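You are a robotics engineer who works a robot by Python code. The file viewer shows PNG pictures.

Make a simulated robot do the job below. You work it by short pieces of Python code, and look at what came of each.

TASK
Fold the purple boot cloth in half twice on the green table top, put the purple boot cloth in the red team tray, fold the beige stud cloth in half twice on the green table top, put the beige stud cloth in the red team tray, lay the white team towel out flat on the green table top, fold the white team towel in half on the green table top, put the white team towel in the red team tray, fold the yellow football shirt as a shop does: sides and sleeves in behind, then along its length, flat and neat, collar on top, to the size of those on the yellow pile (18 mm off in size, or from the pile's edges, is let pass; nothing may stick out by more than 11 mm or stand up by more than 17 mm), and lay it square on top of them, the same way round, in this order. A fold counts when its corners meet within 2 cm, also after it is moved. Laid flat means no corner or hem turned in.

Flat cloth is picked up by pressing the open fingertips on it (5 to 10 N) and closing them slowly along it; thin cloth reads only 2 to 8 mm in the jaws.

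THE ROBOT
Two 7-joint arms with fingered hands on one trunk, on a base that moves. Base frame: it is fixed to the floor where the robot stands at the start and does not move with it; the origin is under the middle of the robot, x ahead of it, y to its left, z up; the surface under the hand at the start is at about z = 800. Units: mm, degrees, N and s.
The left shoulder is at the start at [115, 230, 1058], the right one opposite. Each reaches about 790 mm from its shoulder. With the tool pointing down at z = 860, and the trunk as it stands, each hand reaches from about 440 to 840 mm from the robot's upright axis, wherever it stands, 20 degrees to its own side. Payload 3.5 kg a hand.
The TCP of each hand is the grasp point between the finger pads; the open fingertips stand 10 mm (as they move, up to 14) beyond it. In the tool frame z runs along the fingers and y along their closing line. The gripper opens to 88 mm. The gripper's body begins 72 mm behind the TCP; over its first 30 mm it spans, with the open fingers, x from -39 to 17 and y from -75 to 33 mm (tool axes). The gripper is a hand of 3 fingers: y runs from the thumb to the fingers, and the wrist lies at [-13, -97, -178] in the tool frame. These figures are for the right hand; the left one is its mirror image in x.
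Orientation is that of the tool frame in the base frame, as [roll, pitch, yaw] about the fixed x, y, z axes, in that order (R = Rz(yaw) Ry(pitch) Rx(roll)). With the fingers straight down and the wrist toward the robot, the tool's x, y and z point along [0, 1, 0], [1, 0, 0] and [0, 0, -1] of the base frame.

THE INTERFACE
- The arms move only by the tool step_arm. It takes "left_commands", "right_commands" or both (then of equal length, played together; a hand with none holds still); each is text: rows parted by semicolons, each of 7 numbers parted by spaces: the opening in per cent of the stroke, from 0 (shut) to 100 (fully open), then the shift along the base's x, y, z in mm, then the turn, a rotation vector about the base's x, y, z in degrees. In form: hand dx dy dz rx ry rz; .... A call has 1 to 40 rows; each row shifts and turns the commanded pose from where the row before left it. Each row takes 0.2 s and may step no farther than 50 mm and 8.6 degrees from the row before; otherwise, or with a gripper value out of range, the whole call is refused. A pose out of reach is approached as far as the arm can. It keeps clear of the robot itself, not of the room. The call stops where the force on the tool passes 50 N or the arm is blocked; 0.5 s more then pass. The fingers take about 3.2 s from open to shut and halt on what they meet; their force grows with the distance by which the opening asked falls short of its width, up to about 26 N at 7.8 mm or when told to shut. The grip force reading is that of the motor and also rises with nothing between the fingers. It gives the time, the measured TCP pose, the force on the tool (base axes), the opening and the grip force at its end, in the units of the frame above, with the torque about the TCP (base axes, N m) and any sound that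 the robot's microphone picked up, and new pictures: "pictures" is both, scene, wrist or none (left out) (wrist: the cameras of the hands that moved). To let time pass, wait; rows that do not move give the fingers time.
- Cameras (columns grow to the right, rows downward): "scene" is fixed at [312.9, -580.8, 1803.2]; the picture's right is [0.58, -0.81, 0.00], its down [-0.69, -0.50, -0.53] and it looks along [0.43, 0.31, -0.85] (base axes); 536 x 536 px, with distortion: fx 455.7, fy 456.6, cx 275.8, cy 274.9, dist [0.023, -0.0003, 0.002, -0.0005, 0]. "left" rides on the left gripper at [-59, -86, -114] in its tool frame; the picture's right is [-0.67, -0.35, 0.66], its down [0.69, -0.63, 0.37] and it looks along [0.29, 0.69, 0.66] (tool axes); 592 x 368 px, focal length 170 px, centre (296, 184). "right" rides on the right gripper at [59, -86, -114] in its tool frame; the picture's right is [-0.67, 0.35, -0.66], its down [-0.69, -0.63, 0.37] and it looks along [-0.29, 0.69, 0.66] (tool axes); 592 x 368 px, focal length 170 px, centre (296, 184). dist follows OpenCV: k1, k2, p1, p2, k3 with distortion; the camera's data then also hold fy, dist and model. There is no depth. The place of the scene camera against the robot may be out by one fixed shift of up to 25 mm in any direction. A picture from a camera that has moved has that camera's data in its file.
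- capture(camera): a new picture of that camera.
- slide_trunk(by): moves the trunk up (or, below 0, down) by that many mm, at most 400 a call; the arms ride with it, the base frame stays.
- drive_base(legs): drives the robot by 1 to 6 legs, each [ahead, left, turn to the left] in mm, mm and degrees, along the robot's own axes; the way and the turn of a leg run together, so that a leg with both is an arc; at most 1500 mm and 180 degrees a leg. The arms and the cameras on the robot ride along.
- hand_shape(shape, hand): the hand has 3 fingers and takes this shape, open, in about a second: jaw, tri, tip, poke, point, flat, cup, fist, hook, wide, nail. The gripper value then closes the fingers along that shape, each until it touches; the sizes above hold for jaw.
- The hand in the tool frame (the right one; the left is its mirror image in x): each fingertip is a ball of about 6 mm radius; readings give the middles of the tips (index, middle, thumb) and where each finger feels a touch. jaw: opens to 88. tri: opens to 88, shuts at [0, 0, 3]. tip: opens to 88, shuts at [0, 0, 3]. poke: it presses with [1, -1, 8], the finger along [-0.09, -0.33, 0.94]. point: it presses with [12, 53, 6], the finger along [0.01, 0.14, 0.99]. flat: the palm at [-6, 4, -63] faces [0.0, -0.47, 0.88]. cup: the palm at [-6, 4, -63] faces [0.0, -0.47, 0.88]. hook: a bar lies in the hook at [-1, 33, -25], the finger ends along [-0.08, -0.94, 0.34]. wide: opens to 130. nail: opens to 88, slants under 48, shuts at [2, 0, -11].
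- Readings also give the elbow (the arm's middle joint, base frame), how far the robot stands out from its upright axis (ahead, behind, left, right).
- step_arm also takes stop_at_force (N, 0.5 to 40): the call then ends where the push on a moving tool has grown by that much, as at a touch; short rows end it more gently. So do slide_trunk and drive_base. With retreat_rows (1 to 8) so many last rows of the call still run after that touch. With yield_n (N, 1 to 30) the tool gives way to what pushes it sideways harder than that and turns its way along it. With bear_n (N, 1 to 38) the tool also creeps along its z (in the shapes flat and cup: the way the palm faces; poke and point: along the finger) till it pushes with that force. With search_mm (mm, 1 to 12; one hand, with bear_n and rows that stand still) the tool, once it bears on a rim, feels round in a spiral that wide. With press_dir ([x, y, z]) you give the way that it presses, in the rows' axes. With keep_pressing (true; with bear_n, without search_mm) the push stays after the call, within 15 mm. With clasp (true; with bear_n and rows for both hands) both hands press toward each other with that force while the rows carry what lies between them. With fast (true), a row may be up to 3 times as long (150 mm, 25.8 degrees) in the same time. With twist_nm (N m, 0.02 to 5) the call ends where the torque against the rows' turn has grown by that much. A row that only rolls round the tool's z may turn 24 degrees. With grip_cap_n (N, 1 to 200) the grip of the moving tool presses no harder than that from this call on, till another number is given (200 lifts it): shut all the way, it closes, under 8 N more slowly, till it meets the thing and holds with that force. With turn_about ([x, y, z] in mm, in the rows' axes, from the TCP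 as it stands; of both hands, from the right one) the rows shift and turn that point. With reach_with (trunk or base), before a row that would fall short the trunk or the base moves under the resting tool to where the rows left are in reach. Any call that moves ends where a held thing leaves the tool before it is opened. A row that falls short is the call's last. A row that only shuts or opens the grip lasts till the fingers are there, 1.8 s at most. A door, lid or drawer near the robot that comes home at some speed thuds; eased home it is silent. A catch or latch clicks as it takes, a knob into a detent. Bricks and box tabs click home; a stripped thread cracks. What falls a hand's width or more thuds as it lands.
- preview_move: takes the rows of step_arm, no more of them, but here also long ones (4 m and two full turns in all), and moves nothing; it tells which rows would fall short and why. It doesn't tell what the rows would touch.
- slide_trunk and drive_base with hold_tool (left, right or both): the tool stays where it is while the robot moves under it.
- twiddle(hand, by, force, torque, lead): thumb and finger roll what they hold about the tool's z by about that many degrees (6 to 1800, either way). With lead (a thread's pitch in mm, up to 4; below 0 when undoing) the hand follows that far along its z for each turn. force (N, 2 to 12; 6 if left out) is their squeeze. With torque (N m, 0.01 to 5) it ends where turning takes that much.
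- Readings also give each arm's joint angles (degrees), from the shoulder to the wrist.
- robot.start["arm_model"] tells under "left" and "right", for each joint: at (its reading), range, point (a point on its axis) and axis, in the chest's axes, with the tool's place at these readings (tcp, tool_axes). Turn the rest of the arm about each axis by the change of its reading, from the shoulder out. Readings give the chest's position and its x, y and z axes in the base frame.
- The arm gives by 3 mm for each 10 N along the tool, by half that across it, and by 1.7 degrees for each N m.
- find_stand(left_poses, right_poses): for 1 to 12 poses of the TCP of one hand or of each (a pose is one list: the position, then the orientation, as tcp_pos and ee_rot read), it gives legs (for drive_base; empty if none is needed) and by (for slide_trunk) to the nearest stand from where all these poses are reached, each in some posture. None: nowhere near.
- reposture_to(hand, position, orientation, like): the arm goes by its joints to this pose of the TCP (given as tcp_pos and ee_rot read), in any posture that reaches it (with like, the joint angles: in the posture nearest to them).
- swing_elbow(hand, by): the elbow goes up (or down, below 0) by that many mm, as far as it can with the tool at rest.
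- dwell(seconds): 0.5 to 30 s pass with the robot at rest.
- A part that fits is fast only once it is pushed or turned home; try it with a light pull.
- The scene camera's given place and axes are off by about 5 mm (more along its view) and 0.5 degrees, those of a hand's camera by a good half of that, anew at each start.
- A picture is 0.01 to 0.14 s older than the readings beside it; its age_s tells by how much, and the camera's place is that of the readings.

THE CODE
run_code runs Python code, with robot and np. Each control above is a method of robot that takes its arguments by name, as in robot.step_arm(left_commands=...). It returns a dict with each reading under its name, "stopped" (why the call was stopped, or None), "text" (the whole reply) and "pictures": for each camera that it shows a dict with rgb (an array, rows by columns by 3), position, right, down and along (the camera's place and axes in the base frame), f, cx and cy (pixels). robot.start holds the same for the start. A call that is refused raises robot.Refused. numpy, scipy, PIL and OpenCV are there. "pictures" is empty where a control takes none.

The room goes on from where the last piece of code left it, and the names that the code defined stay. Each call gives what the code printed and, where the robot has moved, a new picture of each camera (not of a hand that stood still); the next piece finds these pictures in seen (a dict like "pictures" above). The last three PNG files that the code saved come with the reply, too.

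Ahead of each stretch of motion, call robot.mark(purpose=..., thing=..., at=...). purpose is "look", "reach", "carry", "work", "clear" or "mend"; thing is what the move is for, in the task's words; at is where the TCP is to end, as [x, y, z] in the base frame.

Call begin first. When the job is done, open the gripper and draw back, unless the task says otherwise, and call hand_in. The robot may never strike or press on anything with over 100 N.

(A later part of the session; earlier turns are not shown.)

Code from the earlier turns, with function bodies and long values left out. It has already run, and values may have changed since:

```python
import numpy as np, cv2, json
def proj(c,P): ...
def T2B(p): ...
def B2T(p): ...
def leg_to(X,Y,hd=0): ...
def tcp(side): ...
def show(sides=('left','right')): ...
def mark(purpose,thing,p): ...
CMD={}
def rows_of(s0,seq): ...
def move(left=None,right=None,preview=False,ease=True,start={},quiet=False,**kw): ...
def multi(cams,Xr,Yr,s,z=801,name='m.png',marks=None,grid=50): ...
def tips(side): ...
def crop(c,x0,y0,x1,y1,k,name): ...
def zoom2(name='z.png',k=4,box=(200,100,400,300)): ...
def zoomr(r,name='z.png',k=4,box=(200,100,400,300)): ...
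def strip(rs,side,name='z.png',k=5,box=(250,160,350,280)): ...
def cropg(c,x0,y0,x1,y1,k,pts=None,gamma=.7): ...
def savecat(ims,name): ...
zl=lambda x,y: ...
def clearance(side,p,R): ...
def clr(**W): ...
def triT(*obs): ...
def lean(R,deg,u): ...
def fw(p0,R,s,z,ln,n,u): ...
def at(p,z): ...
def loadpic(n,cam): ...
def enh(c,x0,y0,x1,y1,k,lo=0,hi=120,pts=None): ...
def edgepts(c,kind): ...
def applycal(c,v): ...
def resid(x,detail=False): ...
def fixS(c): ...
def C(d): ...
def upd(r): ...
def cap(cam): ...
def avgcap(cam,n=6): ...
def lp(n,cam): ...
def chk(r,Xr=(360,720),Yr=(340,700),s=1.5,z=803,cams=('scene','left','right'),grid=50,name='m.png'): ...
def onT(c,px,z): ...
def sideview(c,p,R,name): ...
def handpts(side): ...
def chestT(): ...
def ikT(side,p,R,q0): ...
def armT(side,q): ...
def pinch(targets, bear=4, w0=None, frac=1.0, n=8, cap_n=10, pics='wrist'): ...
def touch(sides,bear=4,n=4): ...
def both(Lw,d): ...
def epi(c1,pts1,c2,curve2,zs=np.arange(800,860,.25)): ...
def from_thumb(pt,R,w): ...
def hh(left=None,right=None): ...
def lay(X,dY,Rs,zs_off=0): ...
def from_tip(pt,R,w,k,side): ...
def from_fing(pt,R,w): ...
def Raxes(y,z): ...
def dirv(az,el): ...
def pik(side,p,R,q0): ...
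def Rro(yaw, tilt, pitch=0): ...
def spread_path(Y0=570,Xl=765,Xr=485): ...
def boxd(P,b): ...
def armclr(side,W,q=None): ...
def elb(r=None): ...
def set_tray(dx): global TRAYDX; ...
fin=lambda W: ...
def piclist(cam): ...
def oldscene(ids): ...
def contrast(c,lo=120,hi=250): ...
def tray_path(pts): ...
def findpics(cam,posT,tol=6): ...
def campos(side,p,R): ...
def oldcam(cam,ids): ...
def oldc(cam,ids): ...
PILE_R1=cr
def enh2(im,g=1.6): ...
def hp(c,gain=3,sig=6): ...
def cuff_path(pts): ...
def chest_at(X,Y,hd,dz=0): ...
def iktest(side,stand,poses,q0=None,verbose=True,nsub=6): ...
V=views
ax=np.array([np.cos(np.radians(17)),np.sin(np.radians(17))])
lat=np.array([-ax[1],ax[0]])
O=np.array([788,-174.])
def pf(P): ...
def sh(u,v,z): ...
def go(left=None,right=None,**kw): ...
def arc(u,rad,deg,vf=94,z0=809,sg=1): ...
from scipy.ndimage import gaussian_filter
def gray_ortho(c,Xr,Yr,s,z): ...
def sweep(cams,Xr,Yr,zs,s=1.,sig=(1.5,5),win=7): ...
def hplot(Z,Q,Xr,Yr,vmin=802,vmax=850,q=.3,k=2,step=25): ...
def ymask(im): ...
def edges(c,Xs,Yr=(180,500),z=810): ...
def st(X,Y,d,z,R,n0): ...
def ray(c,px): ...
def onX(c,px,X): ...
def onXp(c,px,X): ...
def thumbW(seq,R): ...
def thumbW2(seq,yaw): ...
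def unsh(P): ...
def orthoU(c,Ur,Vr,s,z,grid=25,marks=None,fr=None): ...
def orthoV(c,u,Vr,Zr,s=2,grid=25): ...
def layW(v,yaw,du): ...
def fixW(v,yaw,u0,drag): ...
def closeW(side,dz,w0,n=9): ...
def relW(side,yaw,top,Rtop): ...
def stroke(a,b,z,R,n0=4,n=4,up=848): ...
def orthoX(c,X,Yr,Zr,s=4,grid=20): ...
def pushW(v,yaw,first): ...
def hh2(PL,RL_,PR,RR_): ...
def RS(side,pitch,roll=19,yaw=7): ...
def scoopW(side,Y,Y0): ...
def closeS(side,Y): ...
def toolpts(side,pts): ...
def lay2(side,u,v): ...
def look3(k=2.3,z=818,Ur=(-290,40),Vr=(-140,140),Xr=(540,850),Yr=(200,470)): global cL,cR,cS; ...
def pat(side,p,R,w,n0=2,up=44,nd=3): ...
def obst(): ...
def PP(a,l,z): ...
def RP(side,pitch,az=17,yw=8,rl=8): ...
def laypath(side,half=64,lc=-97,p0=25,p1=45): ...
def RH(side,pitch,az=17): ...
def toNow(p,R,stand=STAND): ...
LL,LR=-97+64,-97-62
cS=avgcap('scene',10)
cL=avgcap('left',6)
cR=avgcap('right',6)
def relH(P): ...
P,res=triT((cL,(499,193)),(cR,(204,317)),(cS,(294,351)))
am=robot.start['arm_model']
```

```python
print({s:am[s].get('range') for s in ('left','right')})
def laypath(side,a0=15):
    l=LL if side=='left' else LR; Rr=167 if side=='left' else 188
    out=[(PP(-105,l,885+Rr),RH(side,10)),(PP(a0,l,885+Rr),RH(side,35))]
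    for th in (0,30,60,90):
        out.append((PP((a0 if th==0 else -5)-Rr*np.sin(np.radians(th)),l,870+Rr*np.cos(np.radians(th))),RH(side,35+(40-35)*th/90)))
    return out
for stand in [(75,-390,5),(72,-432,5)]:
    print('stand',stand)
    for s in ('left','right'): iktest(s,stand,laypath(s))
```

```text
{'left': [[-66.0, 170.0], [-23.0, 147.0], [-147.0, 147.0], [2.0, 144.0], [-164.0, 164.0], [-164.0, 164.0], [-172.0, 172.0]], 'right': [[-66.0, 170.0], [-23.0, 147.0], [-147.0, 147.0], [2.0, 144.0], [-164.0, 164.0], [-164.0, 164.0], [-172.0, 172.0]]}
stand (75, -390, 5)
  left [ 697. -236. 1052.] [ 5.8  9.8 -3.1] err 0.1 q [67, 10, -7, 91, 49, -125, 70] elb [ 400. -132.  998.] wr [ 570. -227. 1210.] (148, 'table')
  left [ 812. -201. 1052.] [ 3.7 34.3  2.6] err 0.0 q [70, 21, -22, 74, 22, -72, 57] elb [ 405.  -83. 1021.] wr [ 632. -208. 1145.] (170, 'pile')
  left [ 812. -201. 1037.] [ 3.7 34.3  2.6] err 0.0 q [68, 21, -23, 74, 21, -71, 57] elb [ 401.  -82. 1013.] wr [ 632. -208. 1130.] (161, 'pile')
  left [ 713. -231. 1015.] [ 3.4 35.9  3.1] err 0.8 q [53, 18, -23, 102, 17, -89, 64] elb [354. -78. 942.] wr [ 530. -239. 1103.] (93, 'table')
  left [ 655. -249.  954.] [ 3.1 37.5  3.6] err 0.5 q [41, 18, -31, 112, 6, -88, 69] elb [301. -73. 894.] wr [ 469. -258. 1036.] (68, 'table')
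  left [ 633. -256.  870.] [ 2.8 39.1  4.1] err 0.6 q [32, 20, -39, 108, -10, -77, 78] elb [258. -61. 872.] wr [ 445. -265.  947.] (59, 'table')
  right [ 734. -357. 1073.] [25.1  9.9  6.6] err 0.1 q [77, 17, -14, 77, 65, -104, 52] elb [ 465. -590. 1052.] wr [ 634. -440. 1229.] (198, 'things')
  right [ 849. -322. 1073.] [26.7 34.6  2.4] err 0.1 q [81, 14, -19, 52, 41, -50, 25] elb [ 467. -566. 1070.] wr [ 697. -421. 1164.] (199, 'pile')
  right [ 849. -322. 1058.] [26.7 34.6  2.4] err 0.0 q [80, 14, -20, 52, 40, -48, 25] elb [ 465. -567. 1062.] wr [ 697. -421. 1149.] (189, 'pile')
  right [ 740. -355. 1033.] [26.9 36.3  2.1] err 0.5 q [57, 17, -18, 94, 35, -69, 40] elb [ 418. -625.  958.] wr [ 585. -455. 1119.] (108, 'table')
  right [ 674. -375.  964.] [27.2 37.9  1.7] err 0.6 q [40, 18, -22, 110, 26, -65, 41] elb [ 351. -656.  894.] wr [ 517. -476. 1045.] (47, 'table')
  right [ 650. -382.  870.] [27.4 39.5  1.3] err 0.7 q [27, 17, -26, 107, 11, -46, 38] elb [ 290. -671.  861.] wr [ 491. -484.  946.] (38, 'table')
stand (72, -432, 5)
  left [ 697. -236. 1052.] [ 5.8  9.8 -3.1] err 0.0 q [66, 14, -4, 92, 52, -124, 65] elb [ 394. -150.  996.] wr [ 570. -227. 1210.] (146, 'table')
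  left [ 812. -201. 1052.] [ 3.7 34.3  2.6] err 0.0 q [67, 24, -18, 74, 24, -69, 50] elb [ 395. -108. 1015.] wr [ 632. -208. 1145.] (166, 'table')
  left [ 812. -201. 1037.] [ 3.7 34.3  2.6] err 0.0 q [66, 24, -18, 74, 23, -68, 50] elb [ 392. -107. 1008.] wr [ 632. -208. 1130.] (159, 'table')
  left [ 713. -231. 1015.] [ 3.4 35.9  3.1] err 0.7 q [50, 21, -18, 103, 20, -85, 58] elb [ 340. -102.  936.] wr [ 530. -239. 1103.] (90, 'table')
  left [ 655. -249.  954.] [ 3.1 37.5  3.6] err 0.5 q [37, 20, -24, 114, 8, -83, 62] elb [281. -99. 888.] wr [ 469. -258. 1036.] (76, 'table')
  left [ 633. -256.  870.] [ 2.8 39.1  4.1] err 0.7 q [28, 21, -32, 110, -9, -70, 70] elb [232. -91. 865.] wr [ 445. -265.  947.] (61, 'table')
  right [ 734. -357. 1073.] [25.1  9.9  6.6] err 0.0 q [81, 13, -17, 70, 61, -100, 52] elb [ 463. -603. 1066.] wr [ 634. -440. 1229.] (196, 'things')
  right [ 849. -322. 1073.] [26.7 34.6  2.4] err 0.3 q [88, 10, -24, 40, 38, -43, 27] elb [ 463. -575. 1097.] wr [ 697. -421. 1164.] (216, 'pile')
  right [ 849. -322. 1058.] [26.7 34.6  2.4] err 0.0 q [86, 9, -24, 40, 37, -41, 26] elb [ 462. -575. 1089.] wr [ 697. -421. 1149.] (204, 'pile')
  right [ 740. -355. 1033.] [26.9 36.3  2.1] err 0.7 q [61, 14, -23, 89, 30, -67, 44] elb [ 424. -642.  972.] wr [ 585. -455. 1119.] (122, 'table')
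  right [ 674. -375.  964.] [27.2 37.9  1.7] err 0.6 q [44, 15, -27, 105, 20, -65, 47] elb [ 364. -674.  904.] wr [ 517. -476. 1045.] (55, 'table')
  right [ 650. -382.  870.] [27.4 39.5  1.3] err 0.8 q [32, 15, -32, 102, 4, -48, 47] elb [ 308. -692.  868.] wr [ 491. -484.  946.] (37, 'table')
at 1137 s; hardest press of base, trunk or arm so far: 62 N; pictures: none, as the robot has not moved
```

```python
STAND=(73,-400,5)
mark('carry','yellow football shirt',PP(-175,LL,880))
r=upd(robot.slide_trunk(by=18)); CMD.clear()
r=upd(robot.drive_base(legs=[leg_to(*STAND)])); CMD.clear(); show(); elb(r)
print([l for l in r['text'].split('\n') if not l.startswith(('left_','right_'))])
```

```text
t 1142.0 stopped None base [  78.4 -398.9    5. ] chest z 1153.8
  left [ 701.9 -205.8 1072.9] ypr [ 5.9 10.  -3. ] w 5.5 gf 16.0 F [-0.1 -1.3  0.6] q [66, -2, 12, 91, 34, -123, 49]
  right [ 738.8 -325.9 1093.9] ypr [25.1  9.9  6.7] w 7.4 gf 16.1 F [ 0.3 -0.9  1.5] q [80, 10, -14, 67, 58, -100, 49]
   elbows [[387.0, -191.0, 1012.0], [455.0, -565.0, 1089.0]]
['clock: 1142.0', 'trunk travel left (down, up): [-231.0, 224.0]', 'robot x, y, heading: [-263.4, -309.7, -46.5]', 'stands out: [710.0, 260.0, 310.0, 300.0]', 'chest position: [-250.9, -316.3, 1153.8]', 'chest axes: [[0.6817, -0.7187, -0.1372], [0.7254, 0.6883, -0.0016], [0.0955, -0.0985, 0.9905]]', 'hardest press of base, trunk or arm so far: 62 N', 'stops so far: 1']
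at 1142 s; hardest press of base, trunk or arm so far: 62 N; pictures: scene, right, left
```

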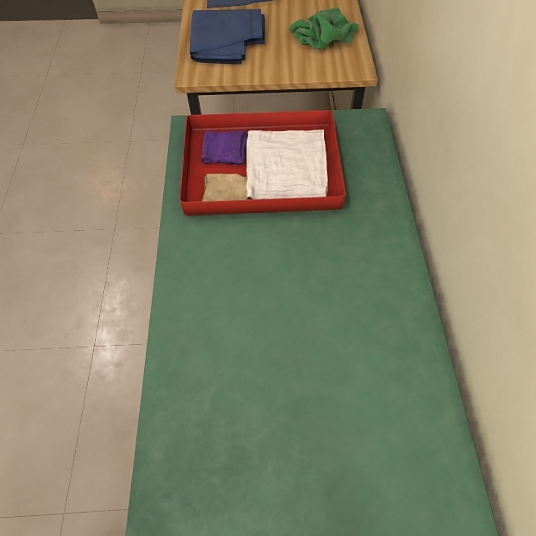

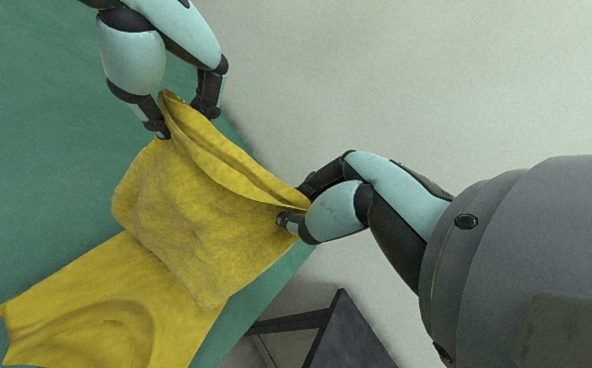

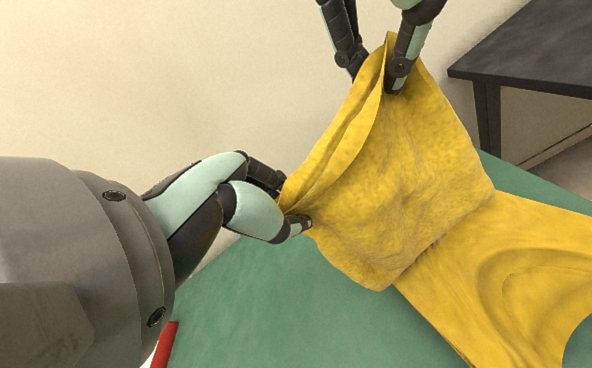

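```python
cL=avgcap('left',6); cR=avgcap('right',6)
V['overpile']=(cL,cR,tcp('left'),tcp('right'))
FR=(O,ax,lat)
savecat([orthoU(c,(-280,30),(-240,40),2.2,852,fr=FR) for c in (cL,cR,PILE_R1)],'b2.png')
savecat([cropg(V['hang'][2],95,70,235,210,6),cropg(cR,95,70,235,210,6)],'c2.png')
```

```text
at 1143 s; hardest press of base, trunk or arm so far: 62 N; pictures: b2.png, c2.png
```

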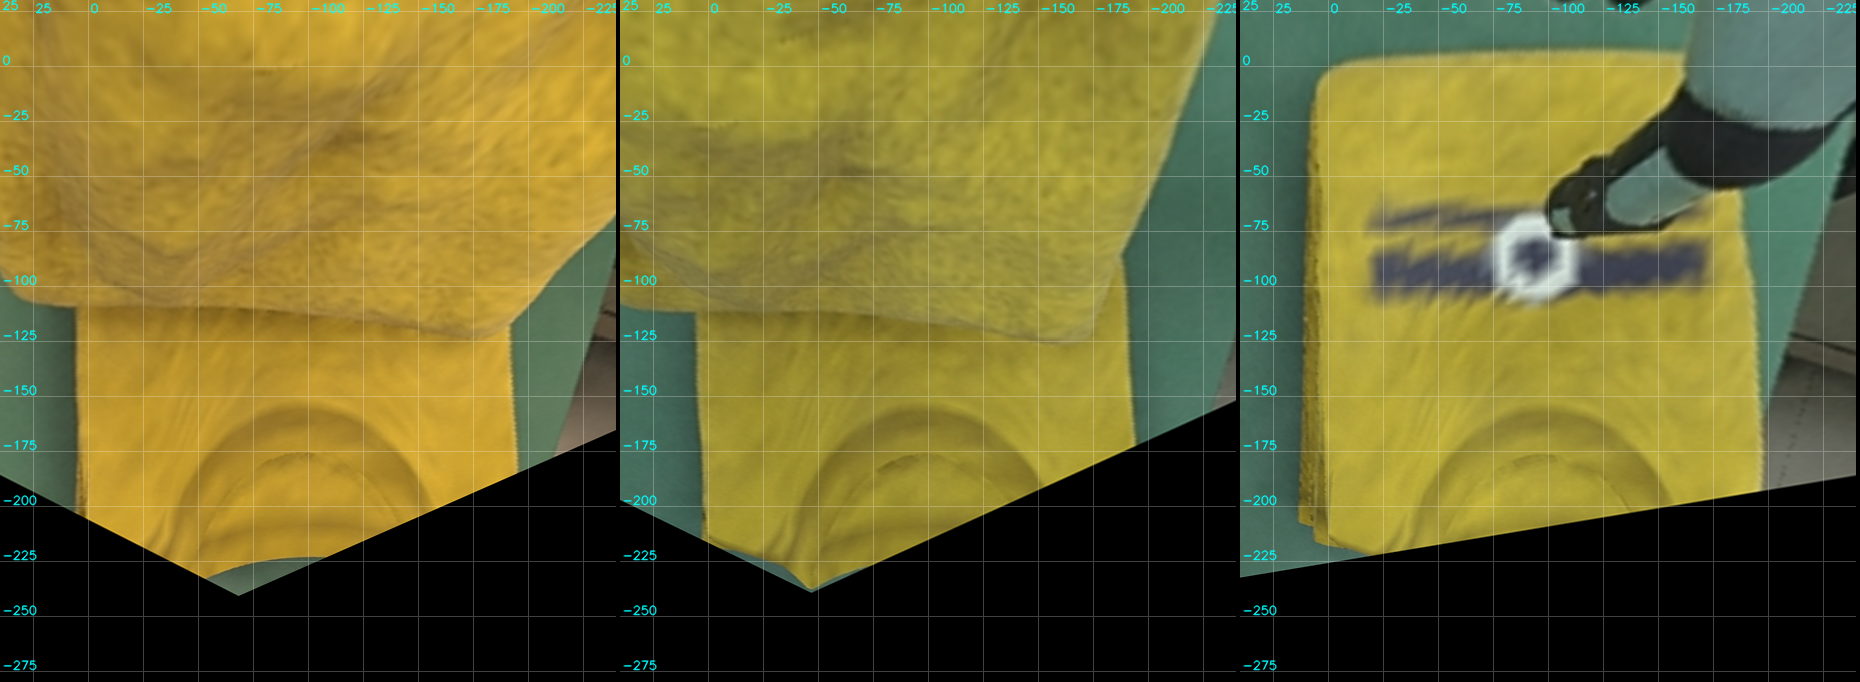

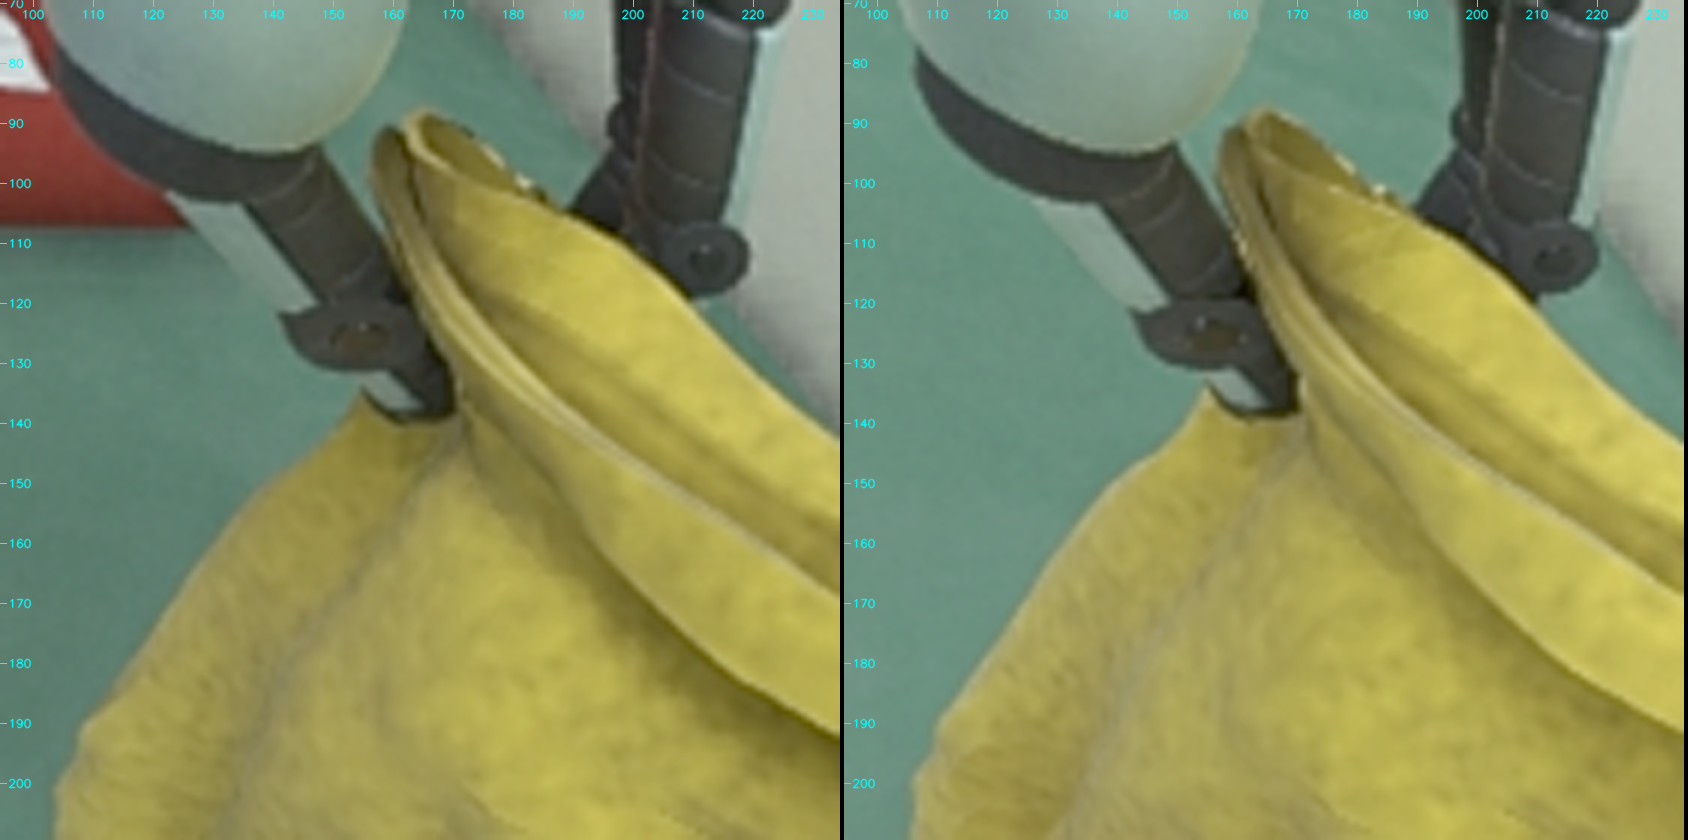

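```python
LL,LR=-94.5+64,-94.5-62
WL=[(14,PP(22,LL,1060),RH('left',35),0)]; WR=[(14,PP(22,LR,1079),RH('right',35),0)]
hh(WL,WR); print(armclr('right',WR))
r=move(left=WL,right=WR,preview=True)
```

```text
hand-hand (20.1, 11)
((219, 'pile', 13), array([ 459., -554., 1106.]), array([ 84.,  11., -20.,  40.,  40., -42.,  20.]), 1.0)
left 14 rows, max step [12.5  1.8]
right 14 rows, max step [12.5  1.8]
every row is in reach
left fingertips at the last pose, as now bent (base frame): [[357.0, -777.0, 1063.0], [369.0, -765.0, 1063.0], [352.0, -760.0, 1054.0]]
right fingertips at the last pose, as now bent (base frame): [[294.0, -868.0, 1082.0], [288.0, -879.0, 1081.0], [281.0, -863.0, 1076.0]]
at 1143 s; hardest press of base, trunk or arm so far: 62 N; pictures: scene
```

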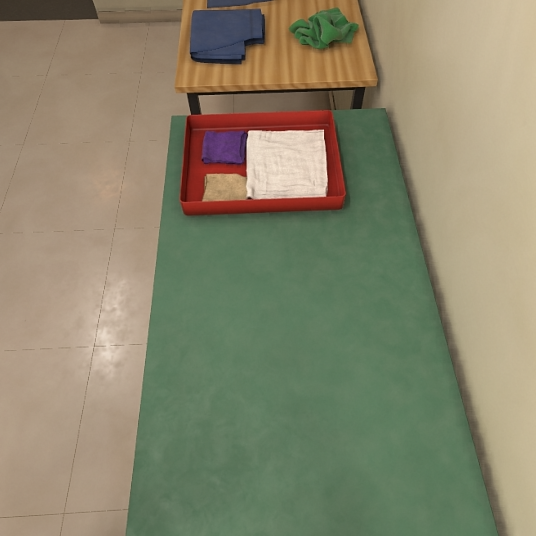

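```python
r=go(left=WL,right=WR)
```

```text
left forearm clr (153, 'table', 3) elbow [ 394. -131. 1019.] ikerr 0.7
right forearm clr (219, 'pile', 13) elbow [ 459. -554. 1106.] ikerr 1.0
left clearance (263.4, 'table4')
right clearance (282.1, 'table4')
left 14 rows, max step [12.5  1.8]
right 14 rows, max step [12.5  1.8]
t 1146.5 stopped None base [  78.4 -398.9    5. ] chest z 1153.4
  left [ 818.2 -197.7 1059.6] ypr [ 3.6 34.1  2.5] w 5.5 gf 16.5 F [ 1.1  0.3 -0.2] q [66, 16, -12, 72, 17, -68, 46]
  right [ 855.2 -318.  1078.7] ypr [26.5 34.5  2.5] w 6.6 gf 16.5 F [-0.6 -0.3  1.8] q [84, 12, -23, 42, 41, -43, 23]
  >> ["left joints allow a turn about the tool's z of: [80.0, -50.0]", "right joints allow a turn about the tool's z of: [50.0, -10.0]", 'hardest press of base, trunk or arm so far: 62 N', 'stops so far: 1']
   elbows [[395.0, -114.0, 1025.0], [459.0, -562.0, 1106.0]]
at 1147 s; hardest press of base, trunk or arm so far: 62 N; pictures: scene, right, left
```

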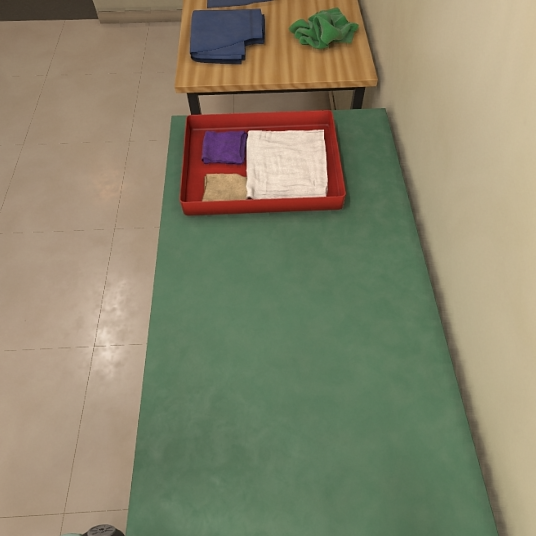

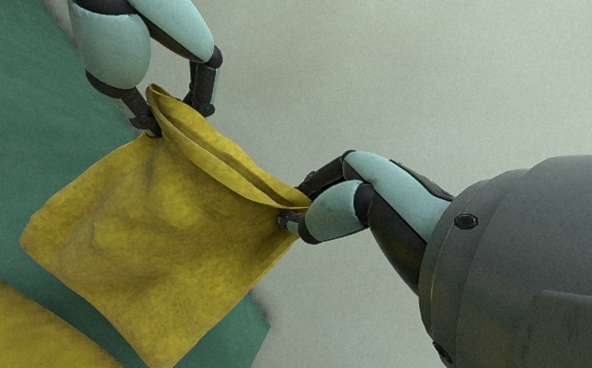

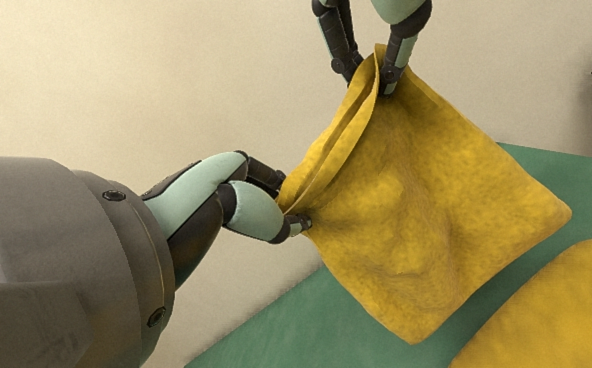

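```python
cL=avgcap('left',6); cR=avgcap('right',6)
V['far']=(cL,cR,tcp('left'),tcp('right'))
savecat([orthoU(c,(-150,90),(-240,40),3,852,fr=FR) for c in (cL,cR)],'b2.png')
savecat([cropg(cL,300,150,560,368,3),cropg(cR,40,150,300,368,3)],'c2.png')
for c in (cL,cR): print(pf(B2T(c['position'])),c['position'][2])
```

```text
(-122.1, -63.0) 1101.502011563843
(-118.9, -129.3) 1127.1188095401303
at 1147 s; hardest press of base, trunk or arm so far: 62 N; pictures: b2.png, c2.png
```

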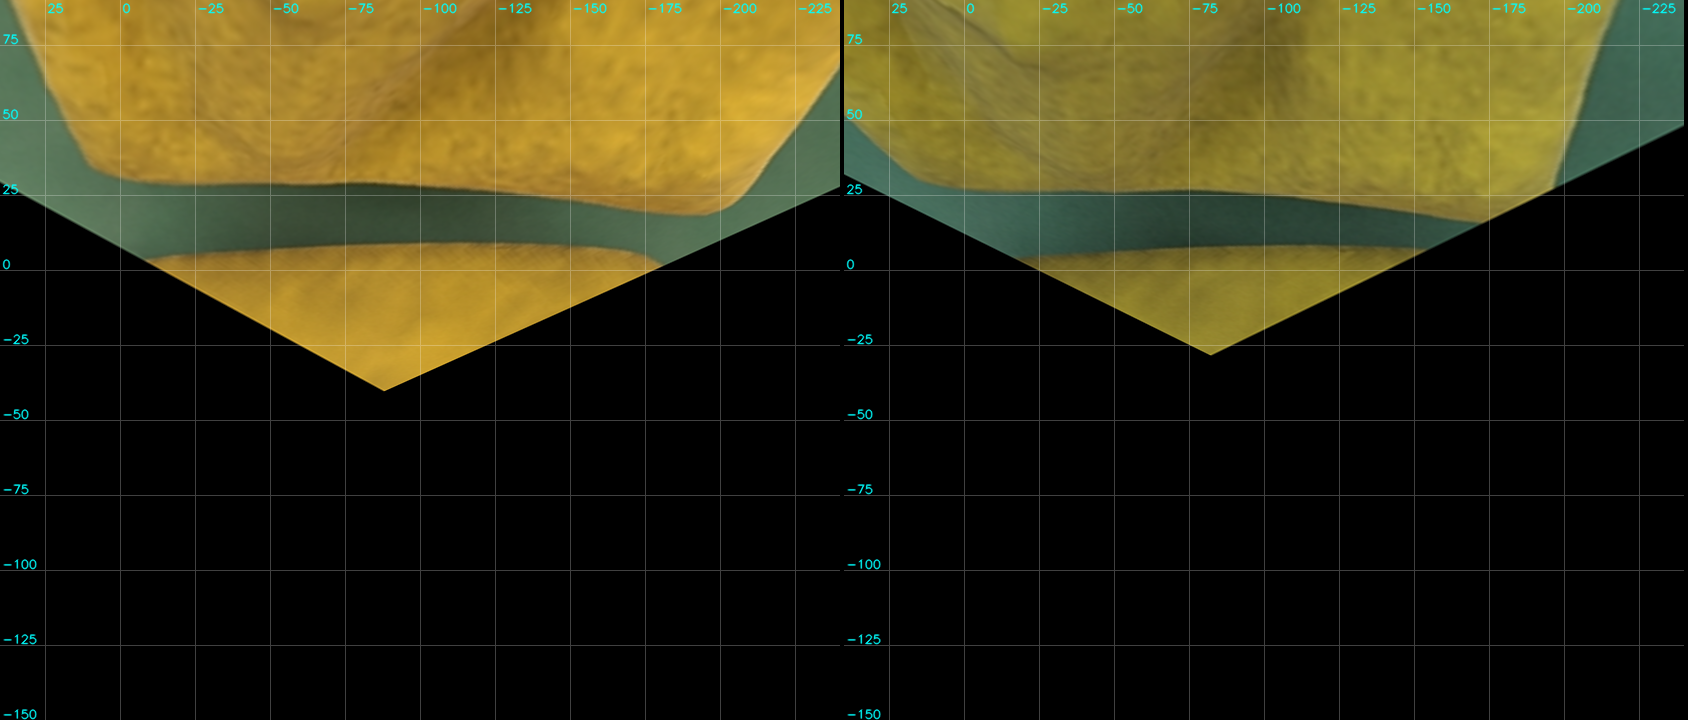

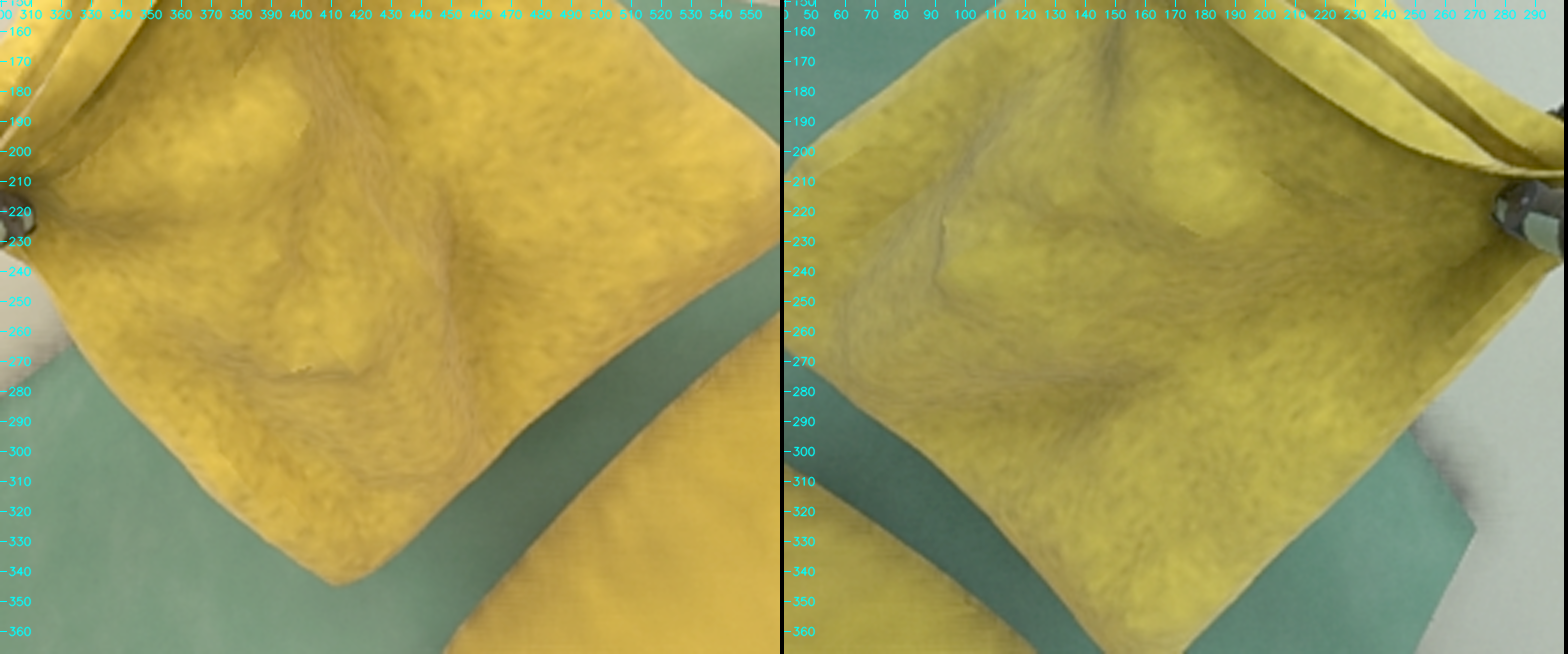

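```python
def vplane(c,a,Lr,Zr,s):
    H=int((Zr[1]-Zr[0])*s);W=int((Lr[1]-Lr[0])*s)
    ZZ,VV=np.meshgrid(Zr[1]-(np.arange(H)+.5)/s,Lr[1]-(np.arange(W)+.5)/s,indexing='ij')
    P=O+a*ax+VV.ravel()[:,None]*lat
    uv=proj(fixS(c),T2B(np.c_[P,ZZ.ravel()])).astype(np.float32).reshape(H,W,2)
    im=cv2.remap(np.ascontiguousarray(c['rgb']),uv[...,0],uv[...,1],cv2.INTER_CUBIC)
    m=(uv[...,0]>1)&(uv[...,0]<590)&(uv[...,1]>1)&(uv[...,1]<366)
    return im,m
def vsweep(cams,As,Lr,Zr,s=2,sig=(1.5,6),win=10):
    sc=[]
    for a in As:
        G=[]
        for c in cams:
            im,m=vplane(c,a,Lr,Zr,s); g=np.log(im.astype(np.float32)[...,:2].sum(2)+20); mf=m.astype(np.float32)
            G.append(((gaussian_filter(g*mf,sig[0])/np.maximum(gaussian_filter(mf,sig[0]),1e-3)-gaussian_filter(g*mf,sig[1])/np.maximum(gaussian_filter(mf,sig[1]),1e-3))*mf,mf))
        m=G[0][1]*G[1][1]
        sc.append(m*gaussian_filter(G[0][0]*G[1][0]*m,win)/np.sqrt(gaussian_filter(G[0][0]**2*m,win)*gaussian_filter(G[1][0]**2*m,win)+1e-10))
    sc=np.array(sc); return np.array(As)[sc.argmax(0)],sc.max(0)
Lr=(-220,30);Zr=(850,1100)
A,Q=vsweep([cL,cR],np.arange(-50,50,2.),Lr,Zr)
im=cv2.applyColorMap(np.clip((A+50)/100*255,0,255).astype(np.uint8),cv2.COLORMAP_TURBO)[...,::-1].copy(); im[Q<.3]=60; im=cv2.resize(im,None,fx=1.5,fy=1.5)
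for z in range(860,1100,20):
    cv2.putText(im,str(z),(0,int((Zr[1]-z)*3)),0,.4,(0,255,255),1)
    for l in range(-200,20,20):
        i,j=int((Zr[1]-z)*2),int((Lr[1]-l)*2)
        if Q[i,j]>.3: cv2.putText(im,str(int(A[i,j])),(int(j*1.5)-8,int(i*1.5)+4),0,.45,(255,255,255),1)
for l in range(-200,20,20): cv2.putText(im,str(l),(int((Lr[1]-l)*3)-10,12),0,.4,(0,255,255),1)
savecat([im,vplane(cL,8,Lr,Zr,3)[0]],'c2.png')
for a,b in (((412,344),(21,245)),((414,343),(23,252)),((571,210),(160,375))):
    P,res=triT((cL,a),(cR,b)); print(pf(P),P[2],res)
```

```text
(23.6, 3.3) 866.0 [[1.6, 1.3], [2.0, -1.5]]
(30.8, 4.1) 850.5 [[3.5, 2.5], [3.7, -3.3]]
(-3.9, -179.5) 896.7 [[2.6, 0.5], [1.0, -1.8]]
at 1147 s; hardest press of base, trunk or arm so far: 62 N; pictures: c2.png
```

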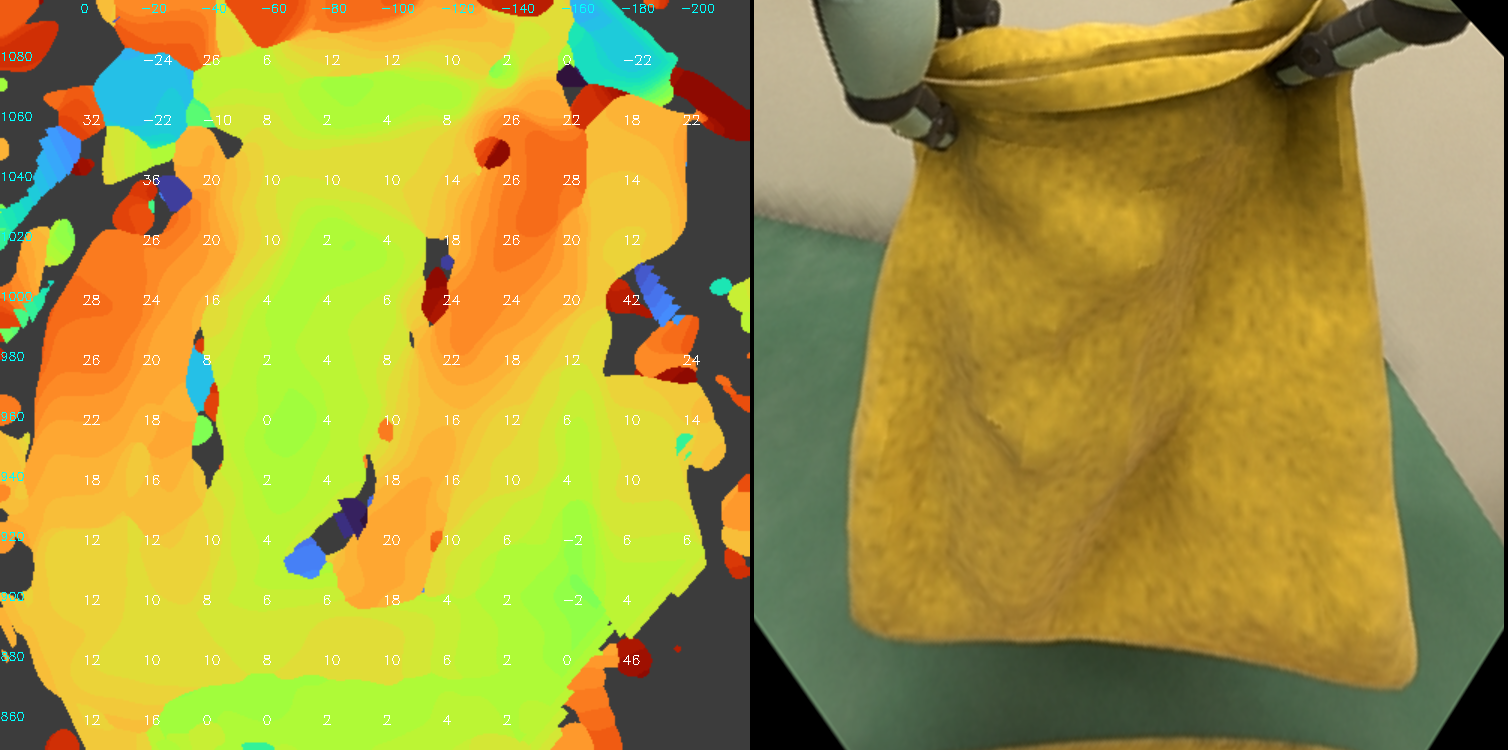

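```python
def arcW(side,pts):
    l=(LL if side=='left' else LR)-1; R0=168 if side=='left' else 187; W=[]
    for n,th,ac,f,pit in pts:
        t=np.radians(th); W.append((n,PP(ac-f*R0*np.sin(t),l,866+f*R0*np.cos(t)),RH(side,pit),0))
    return W
pts=[(5,0,16,1.0,36),(5,18,10,.965,38),(6,40,5,.94,40),(6,62,1,.94,42)]
WL=arcW('left',pts); WR=arcW('right',pts)
for a,b in zip(WL,WR): print(pf(a[1]),a[1][2].round(),pf(b[1]),b[1][2].round(),np.linalg.norm(a[1]-b[1]).round(1))
hh(WL,WR)
mark('carry','yellow football shirt',PP(-172,LL,878))
r=go(left=WL,right=WR)
```

```text
(16.0, -31.5) 1034.0 (16.0, -157.5) 1053.0 127.4
(-40.1, -31.5) 1020.0 (-45.8, -157.5) 1038.0 127.3
(-96.5, -31.5) 987.0 (-108.0, -157.5) 1001.0 127.3
(-138.4, -31.5) 940.0 (-154.2, -157.5) 949.0 127.3
hand-hand (19.2, 18)
left forearm clr (81, 'table', 19) elbow [ 261. -110.  886.] ikerr 0.6
right forearm clr (62, 'table', 21) elbow [ 336. -657.  906.] ikerr 0.9
left clearance (137.7, 'table4')
right clearance (145.8, 'table4')
left 22 rows, max step [14.3  0.4]
right 22 rows, max step [15.8  0.4]
t 1152.3 stopped None base [  78.4 -398.9    5. ] chest z 1153.6
  left [ 664.7 -245.3  940.6] ypr [ 2.5 41.3  4.7] w 5.5 gf 16.0 F [1.  1.4 0.6] q [32, 13, -26, 107, -8, -71, 61]
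  right [ 686.2 -370.9  948.9] ypr [27.7 41.6  1.1] w 6.6 gf 15.6 F [-1.1 -0.   0.9] q [37, 15, -25, 102, 15, -51, 39]
  >> ["left joints allow a turn about the tool's z of: [350.0, -30.0]", "right joints allow a turn about the tool's z of: [30.0, -50.0]", 'hardest press of base, trunk or arm so far: 62 N', 'stops so far: 1']
   elbows [[262.0, -103.0, 890.0], [333.0, -659.0, 906.0]]
at 1153 s; hardest press of base, trunk or arm so far: 62 N; pictures: scene, right, left
```

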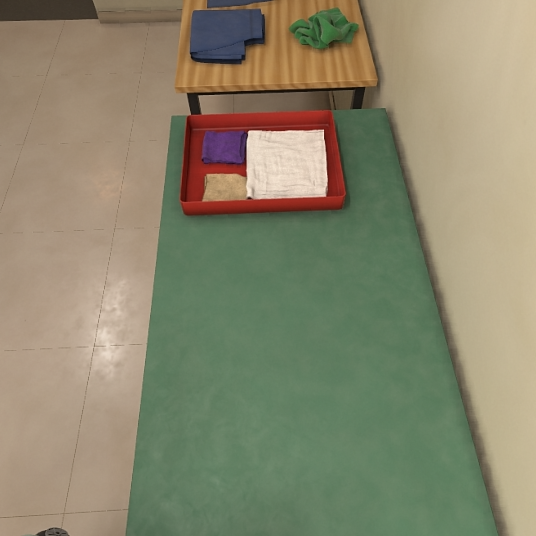

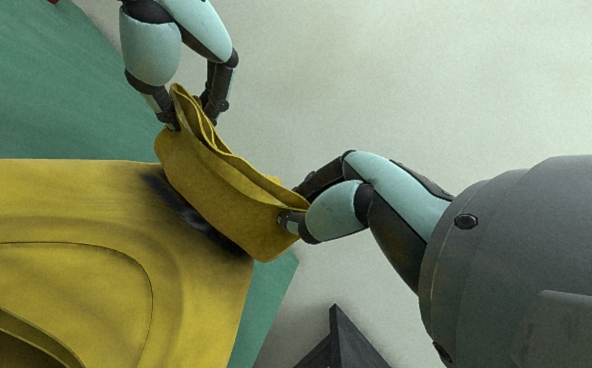

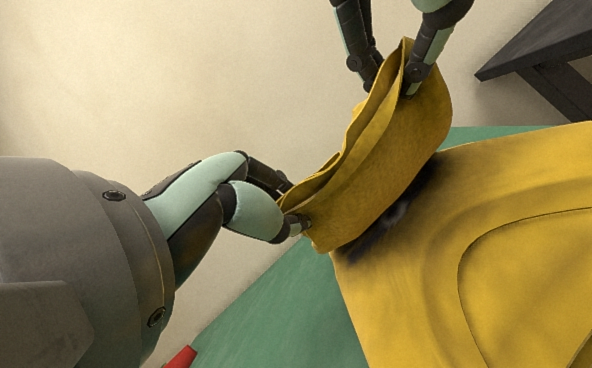

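```python
cL=avgcap('left',6); cR=avgcap('right',6)
V['mid']=(cL,cR,tcp('left'),tcp('right'))
savecat([orthoU(c,(-260,40),(-240,40),2.6,853,fr=FR) for c in (cL,cR)],'b2.png')
savecat([cropg(cL,265,20,475,280,4),cropg(cR,130,60,330,290,4)],'c2.png')
```

```text
at 1153 s; hardest press of base, trunk or arm so far: 62 N; pictures: b2.png, c2.png
```

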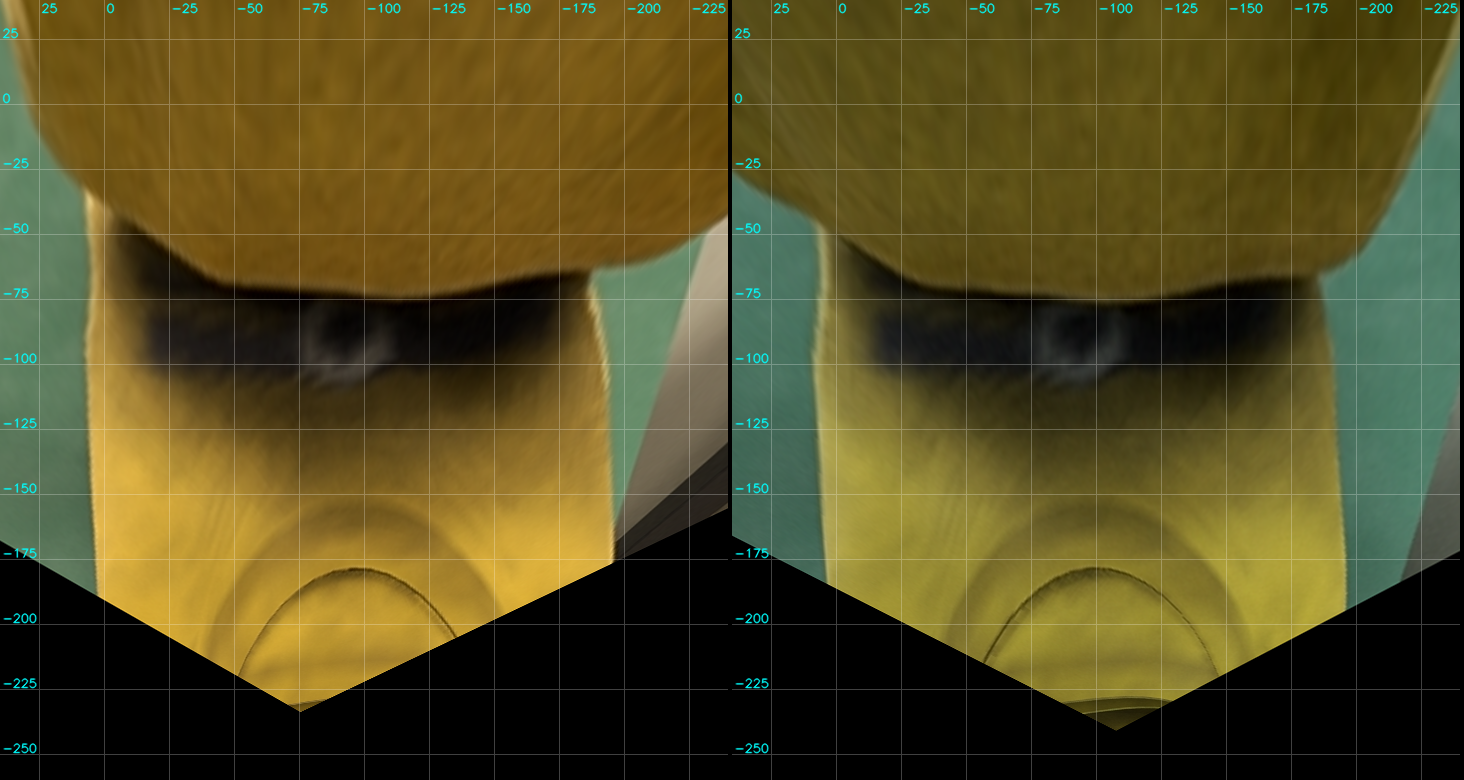

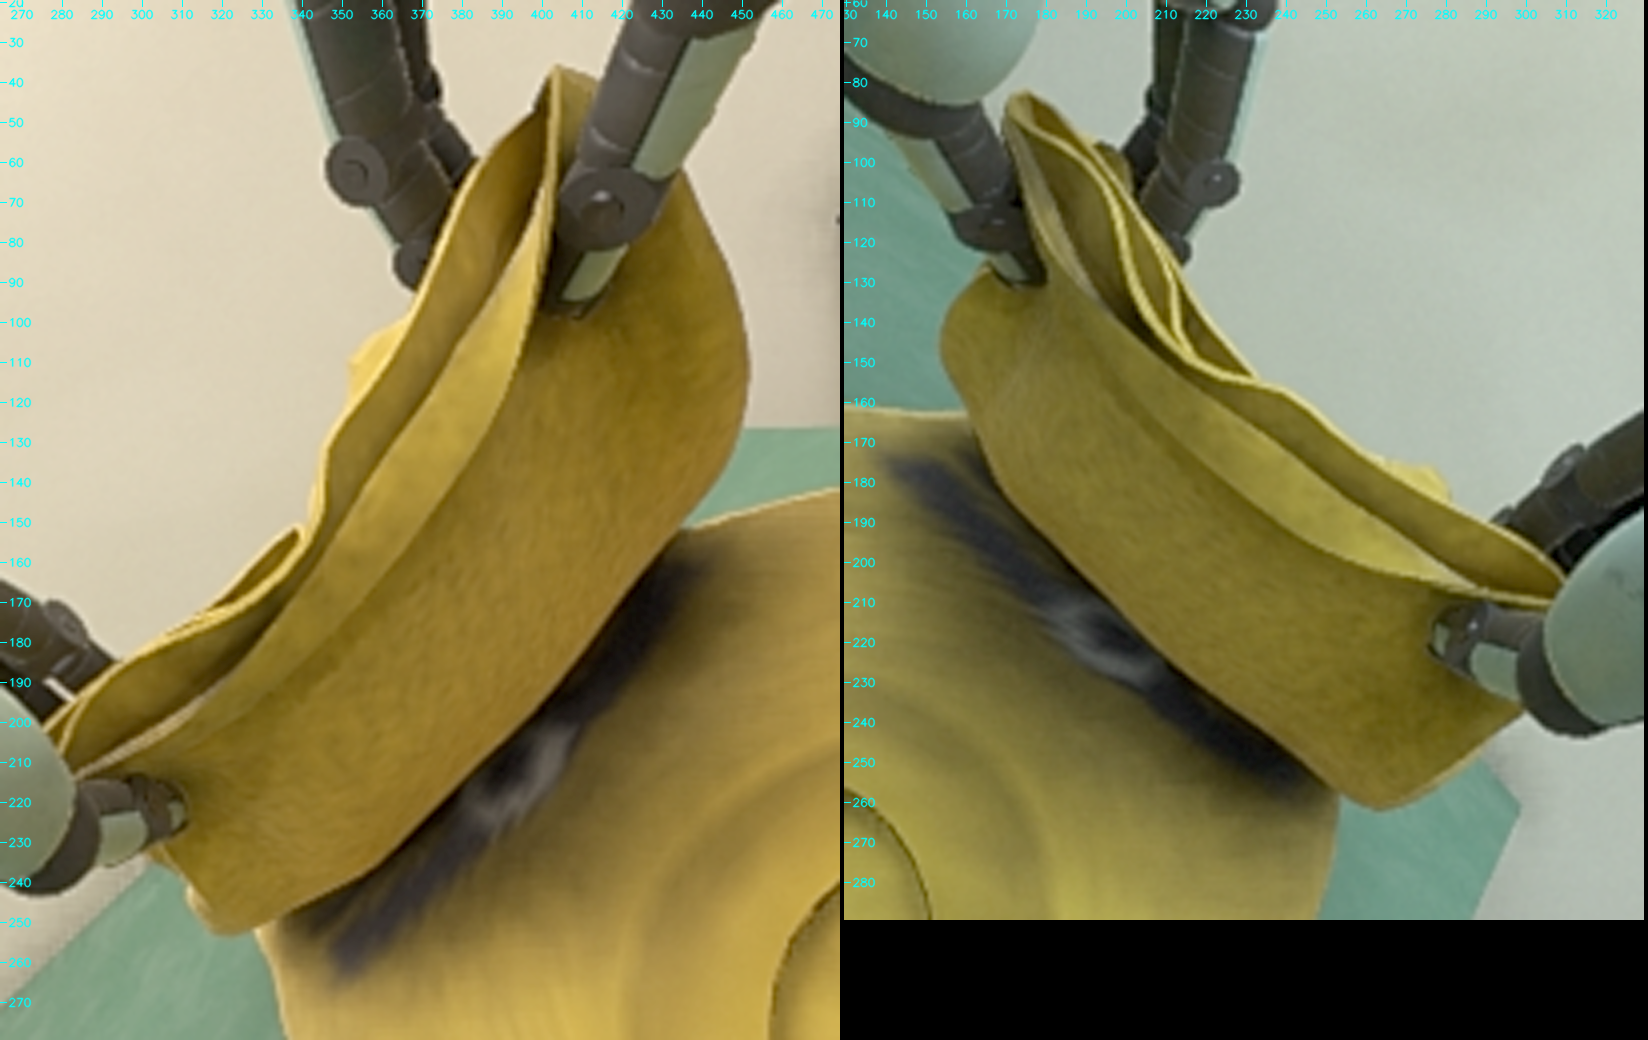

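```python
WL=[(5,PP(-160,LL,903),RH('left',42),0),(6,PP(-171,LL,877),RH('left',42),0)]
WR=[(5,PP(-178,LR,906),RH('right',42),0),(6,PP(-190,LR,877),RH('right',42),0)]
hh(WL,WR)
r=go(left=WL,right=WR)
for s in ('left','right'): print(s,[(pf(t),round(t[2],1)) for t in tips(s)])
```

```text
hand-hand (19.0, 4)
left forearm clr (67, 'table', 10) elbow [ 220. -100.  871.] ikerr 0.3
right forearm clr (52, 'table', 10) elbow [ 282. -667.  878.] ikerr 0.3
left clearance (74.5, 'table4')
right clearance (74.3, 'table4')
left 11 rows, max step [11.3  0.1]
right 11 rows, max step [12.8  0. ]
t 1156.0 stopped None base [  78.4 -398.9    5. ] chest z 1154.3
  left [ 634.2 -252.8  876.4] ypr [ 2.  41.   5.2] w 5.5 gf 16.3 F [-0.2  0.3  3.1] q [24, 13, -31, 106, -19, -64, 67]
  right [ 652.  -378.4  877.2] ypr [27.8 41.7  0.9] w 6.6 gf 15.6 F [-0.4 -0.3  1.9] q [26, 14, -27, 101, 5, -40, 37]
  >> ["left joints allow a turn about the tool's z of: [360.0, -30.0]", "right joints allow a turn about the tool's z of: [20.0, -200.0]", 'hardest press of base, trunk or arm so far: 62 N', 'stops so far: 1']
   elbows [[218.0, -100.0, 872.0], [280.0, -666.0, 877.0]]
left [((-161.4, -39.4), np.float64(879.3)), ((-158.6, -22.5), np.float64(881.2)), ((-173.9, -29.6), np.float64(870.2))]
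right [((-181.2, -149.4), np.float64(882.0)), ((-179.6, -162.5), np.float64(881.0)), ((-192.1, -152.5), np.float64(874.0))]
at 1156 s; hardest press of base, trunk or arm so far: 62 N; pictures: scene, right, left
```

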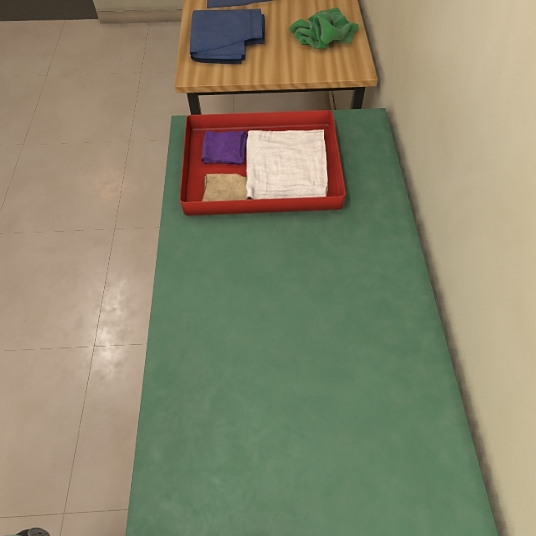

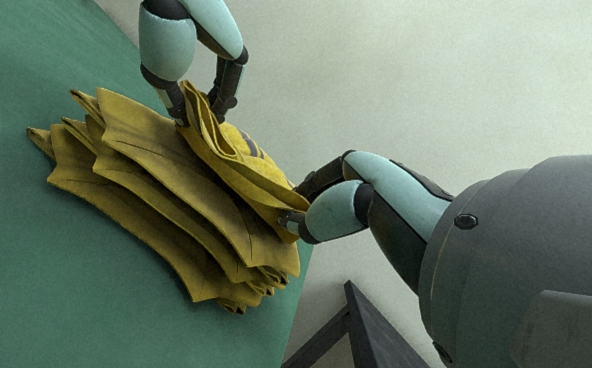

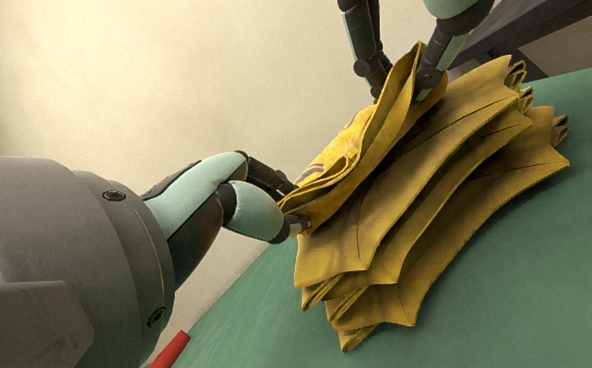

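```python
cL=avgcap('left',6); cR=avgcap('right',6)
V['prerel']=(cL,cR,tcp('left'),tcp('right'))
savecat([cropg(cL,255,20,475,280,4),cropg(cR,120,50,340,290,4)],'c2.png')
for c in (cL,cR): print(pf(B2T(c['position'])),c['position'][2])
```

```text
(-318.2, -62.0) 899.7127559821528
(-336.0, -128.2) 907.4560794233581
at 1156 s; hardest press of base, trunk or arm so far: 62 N; pictures: c2.png
```

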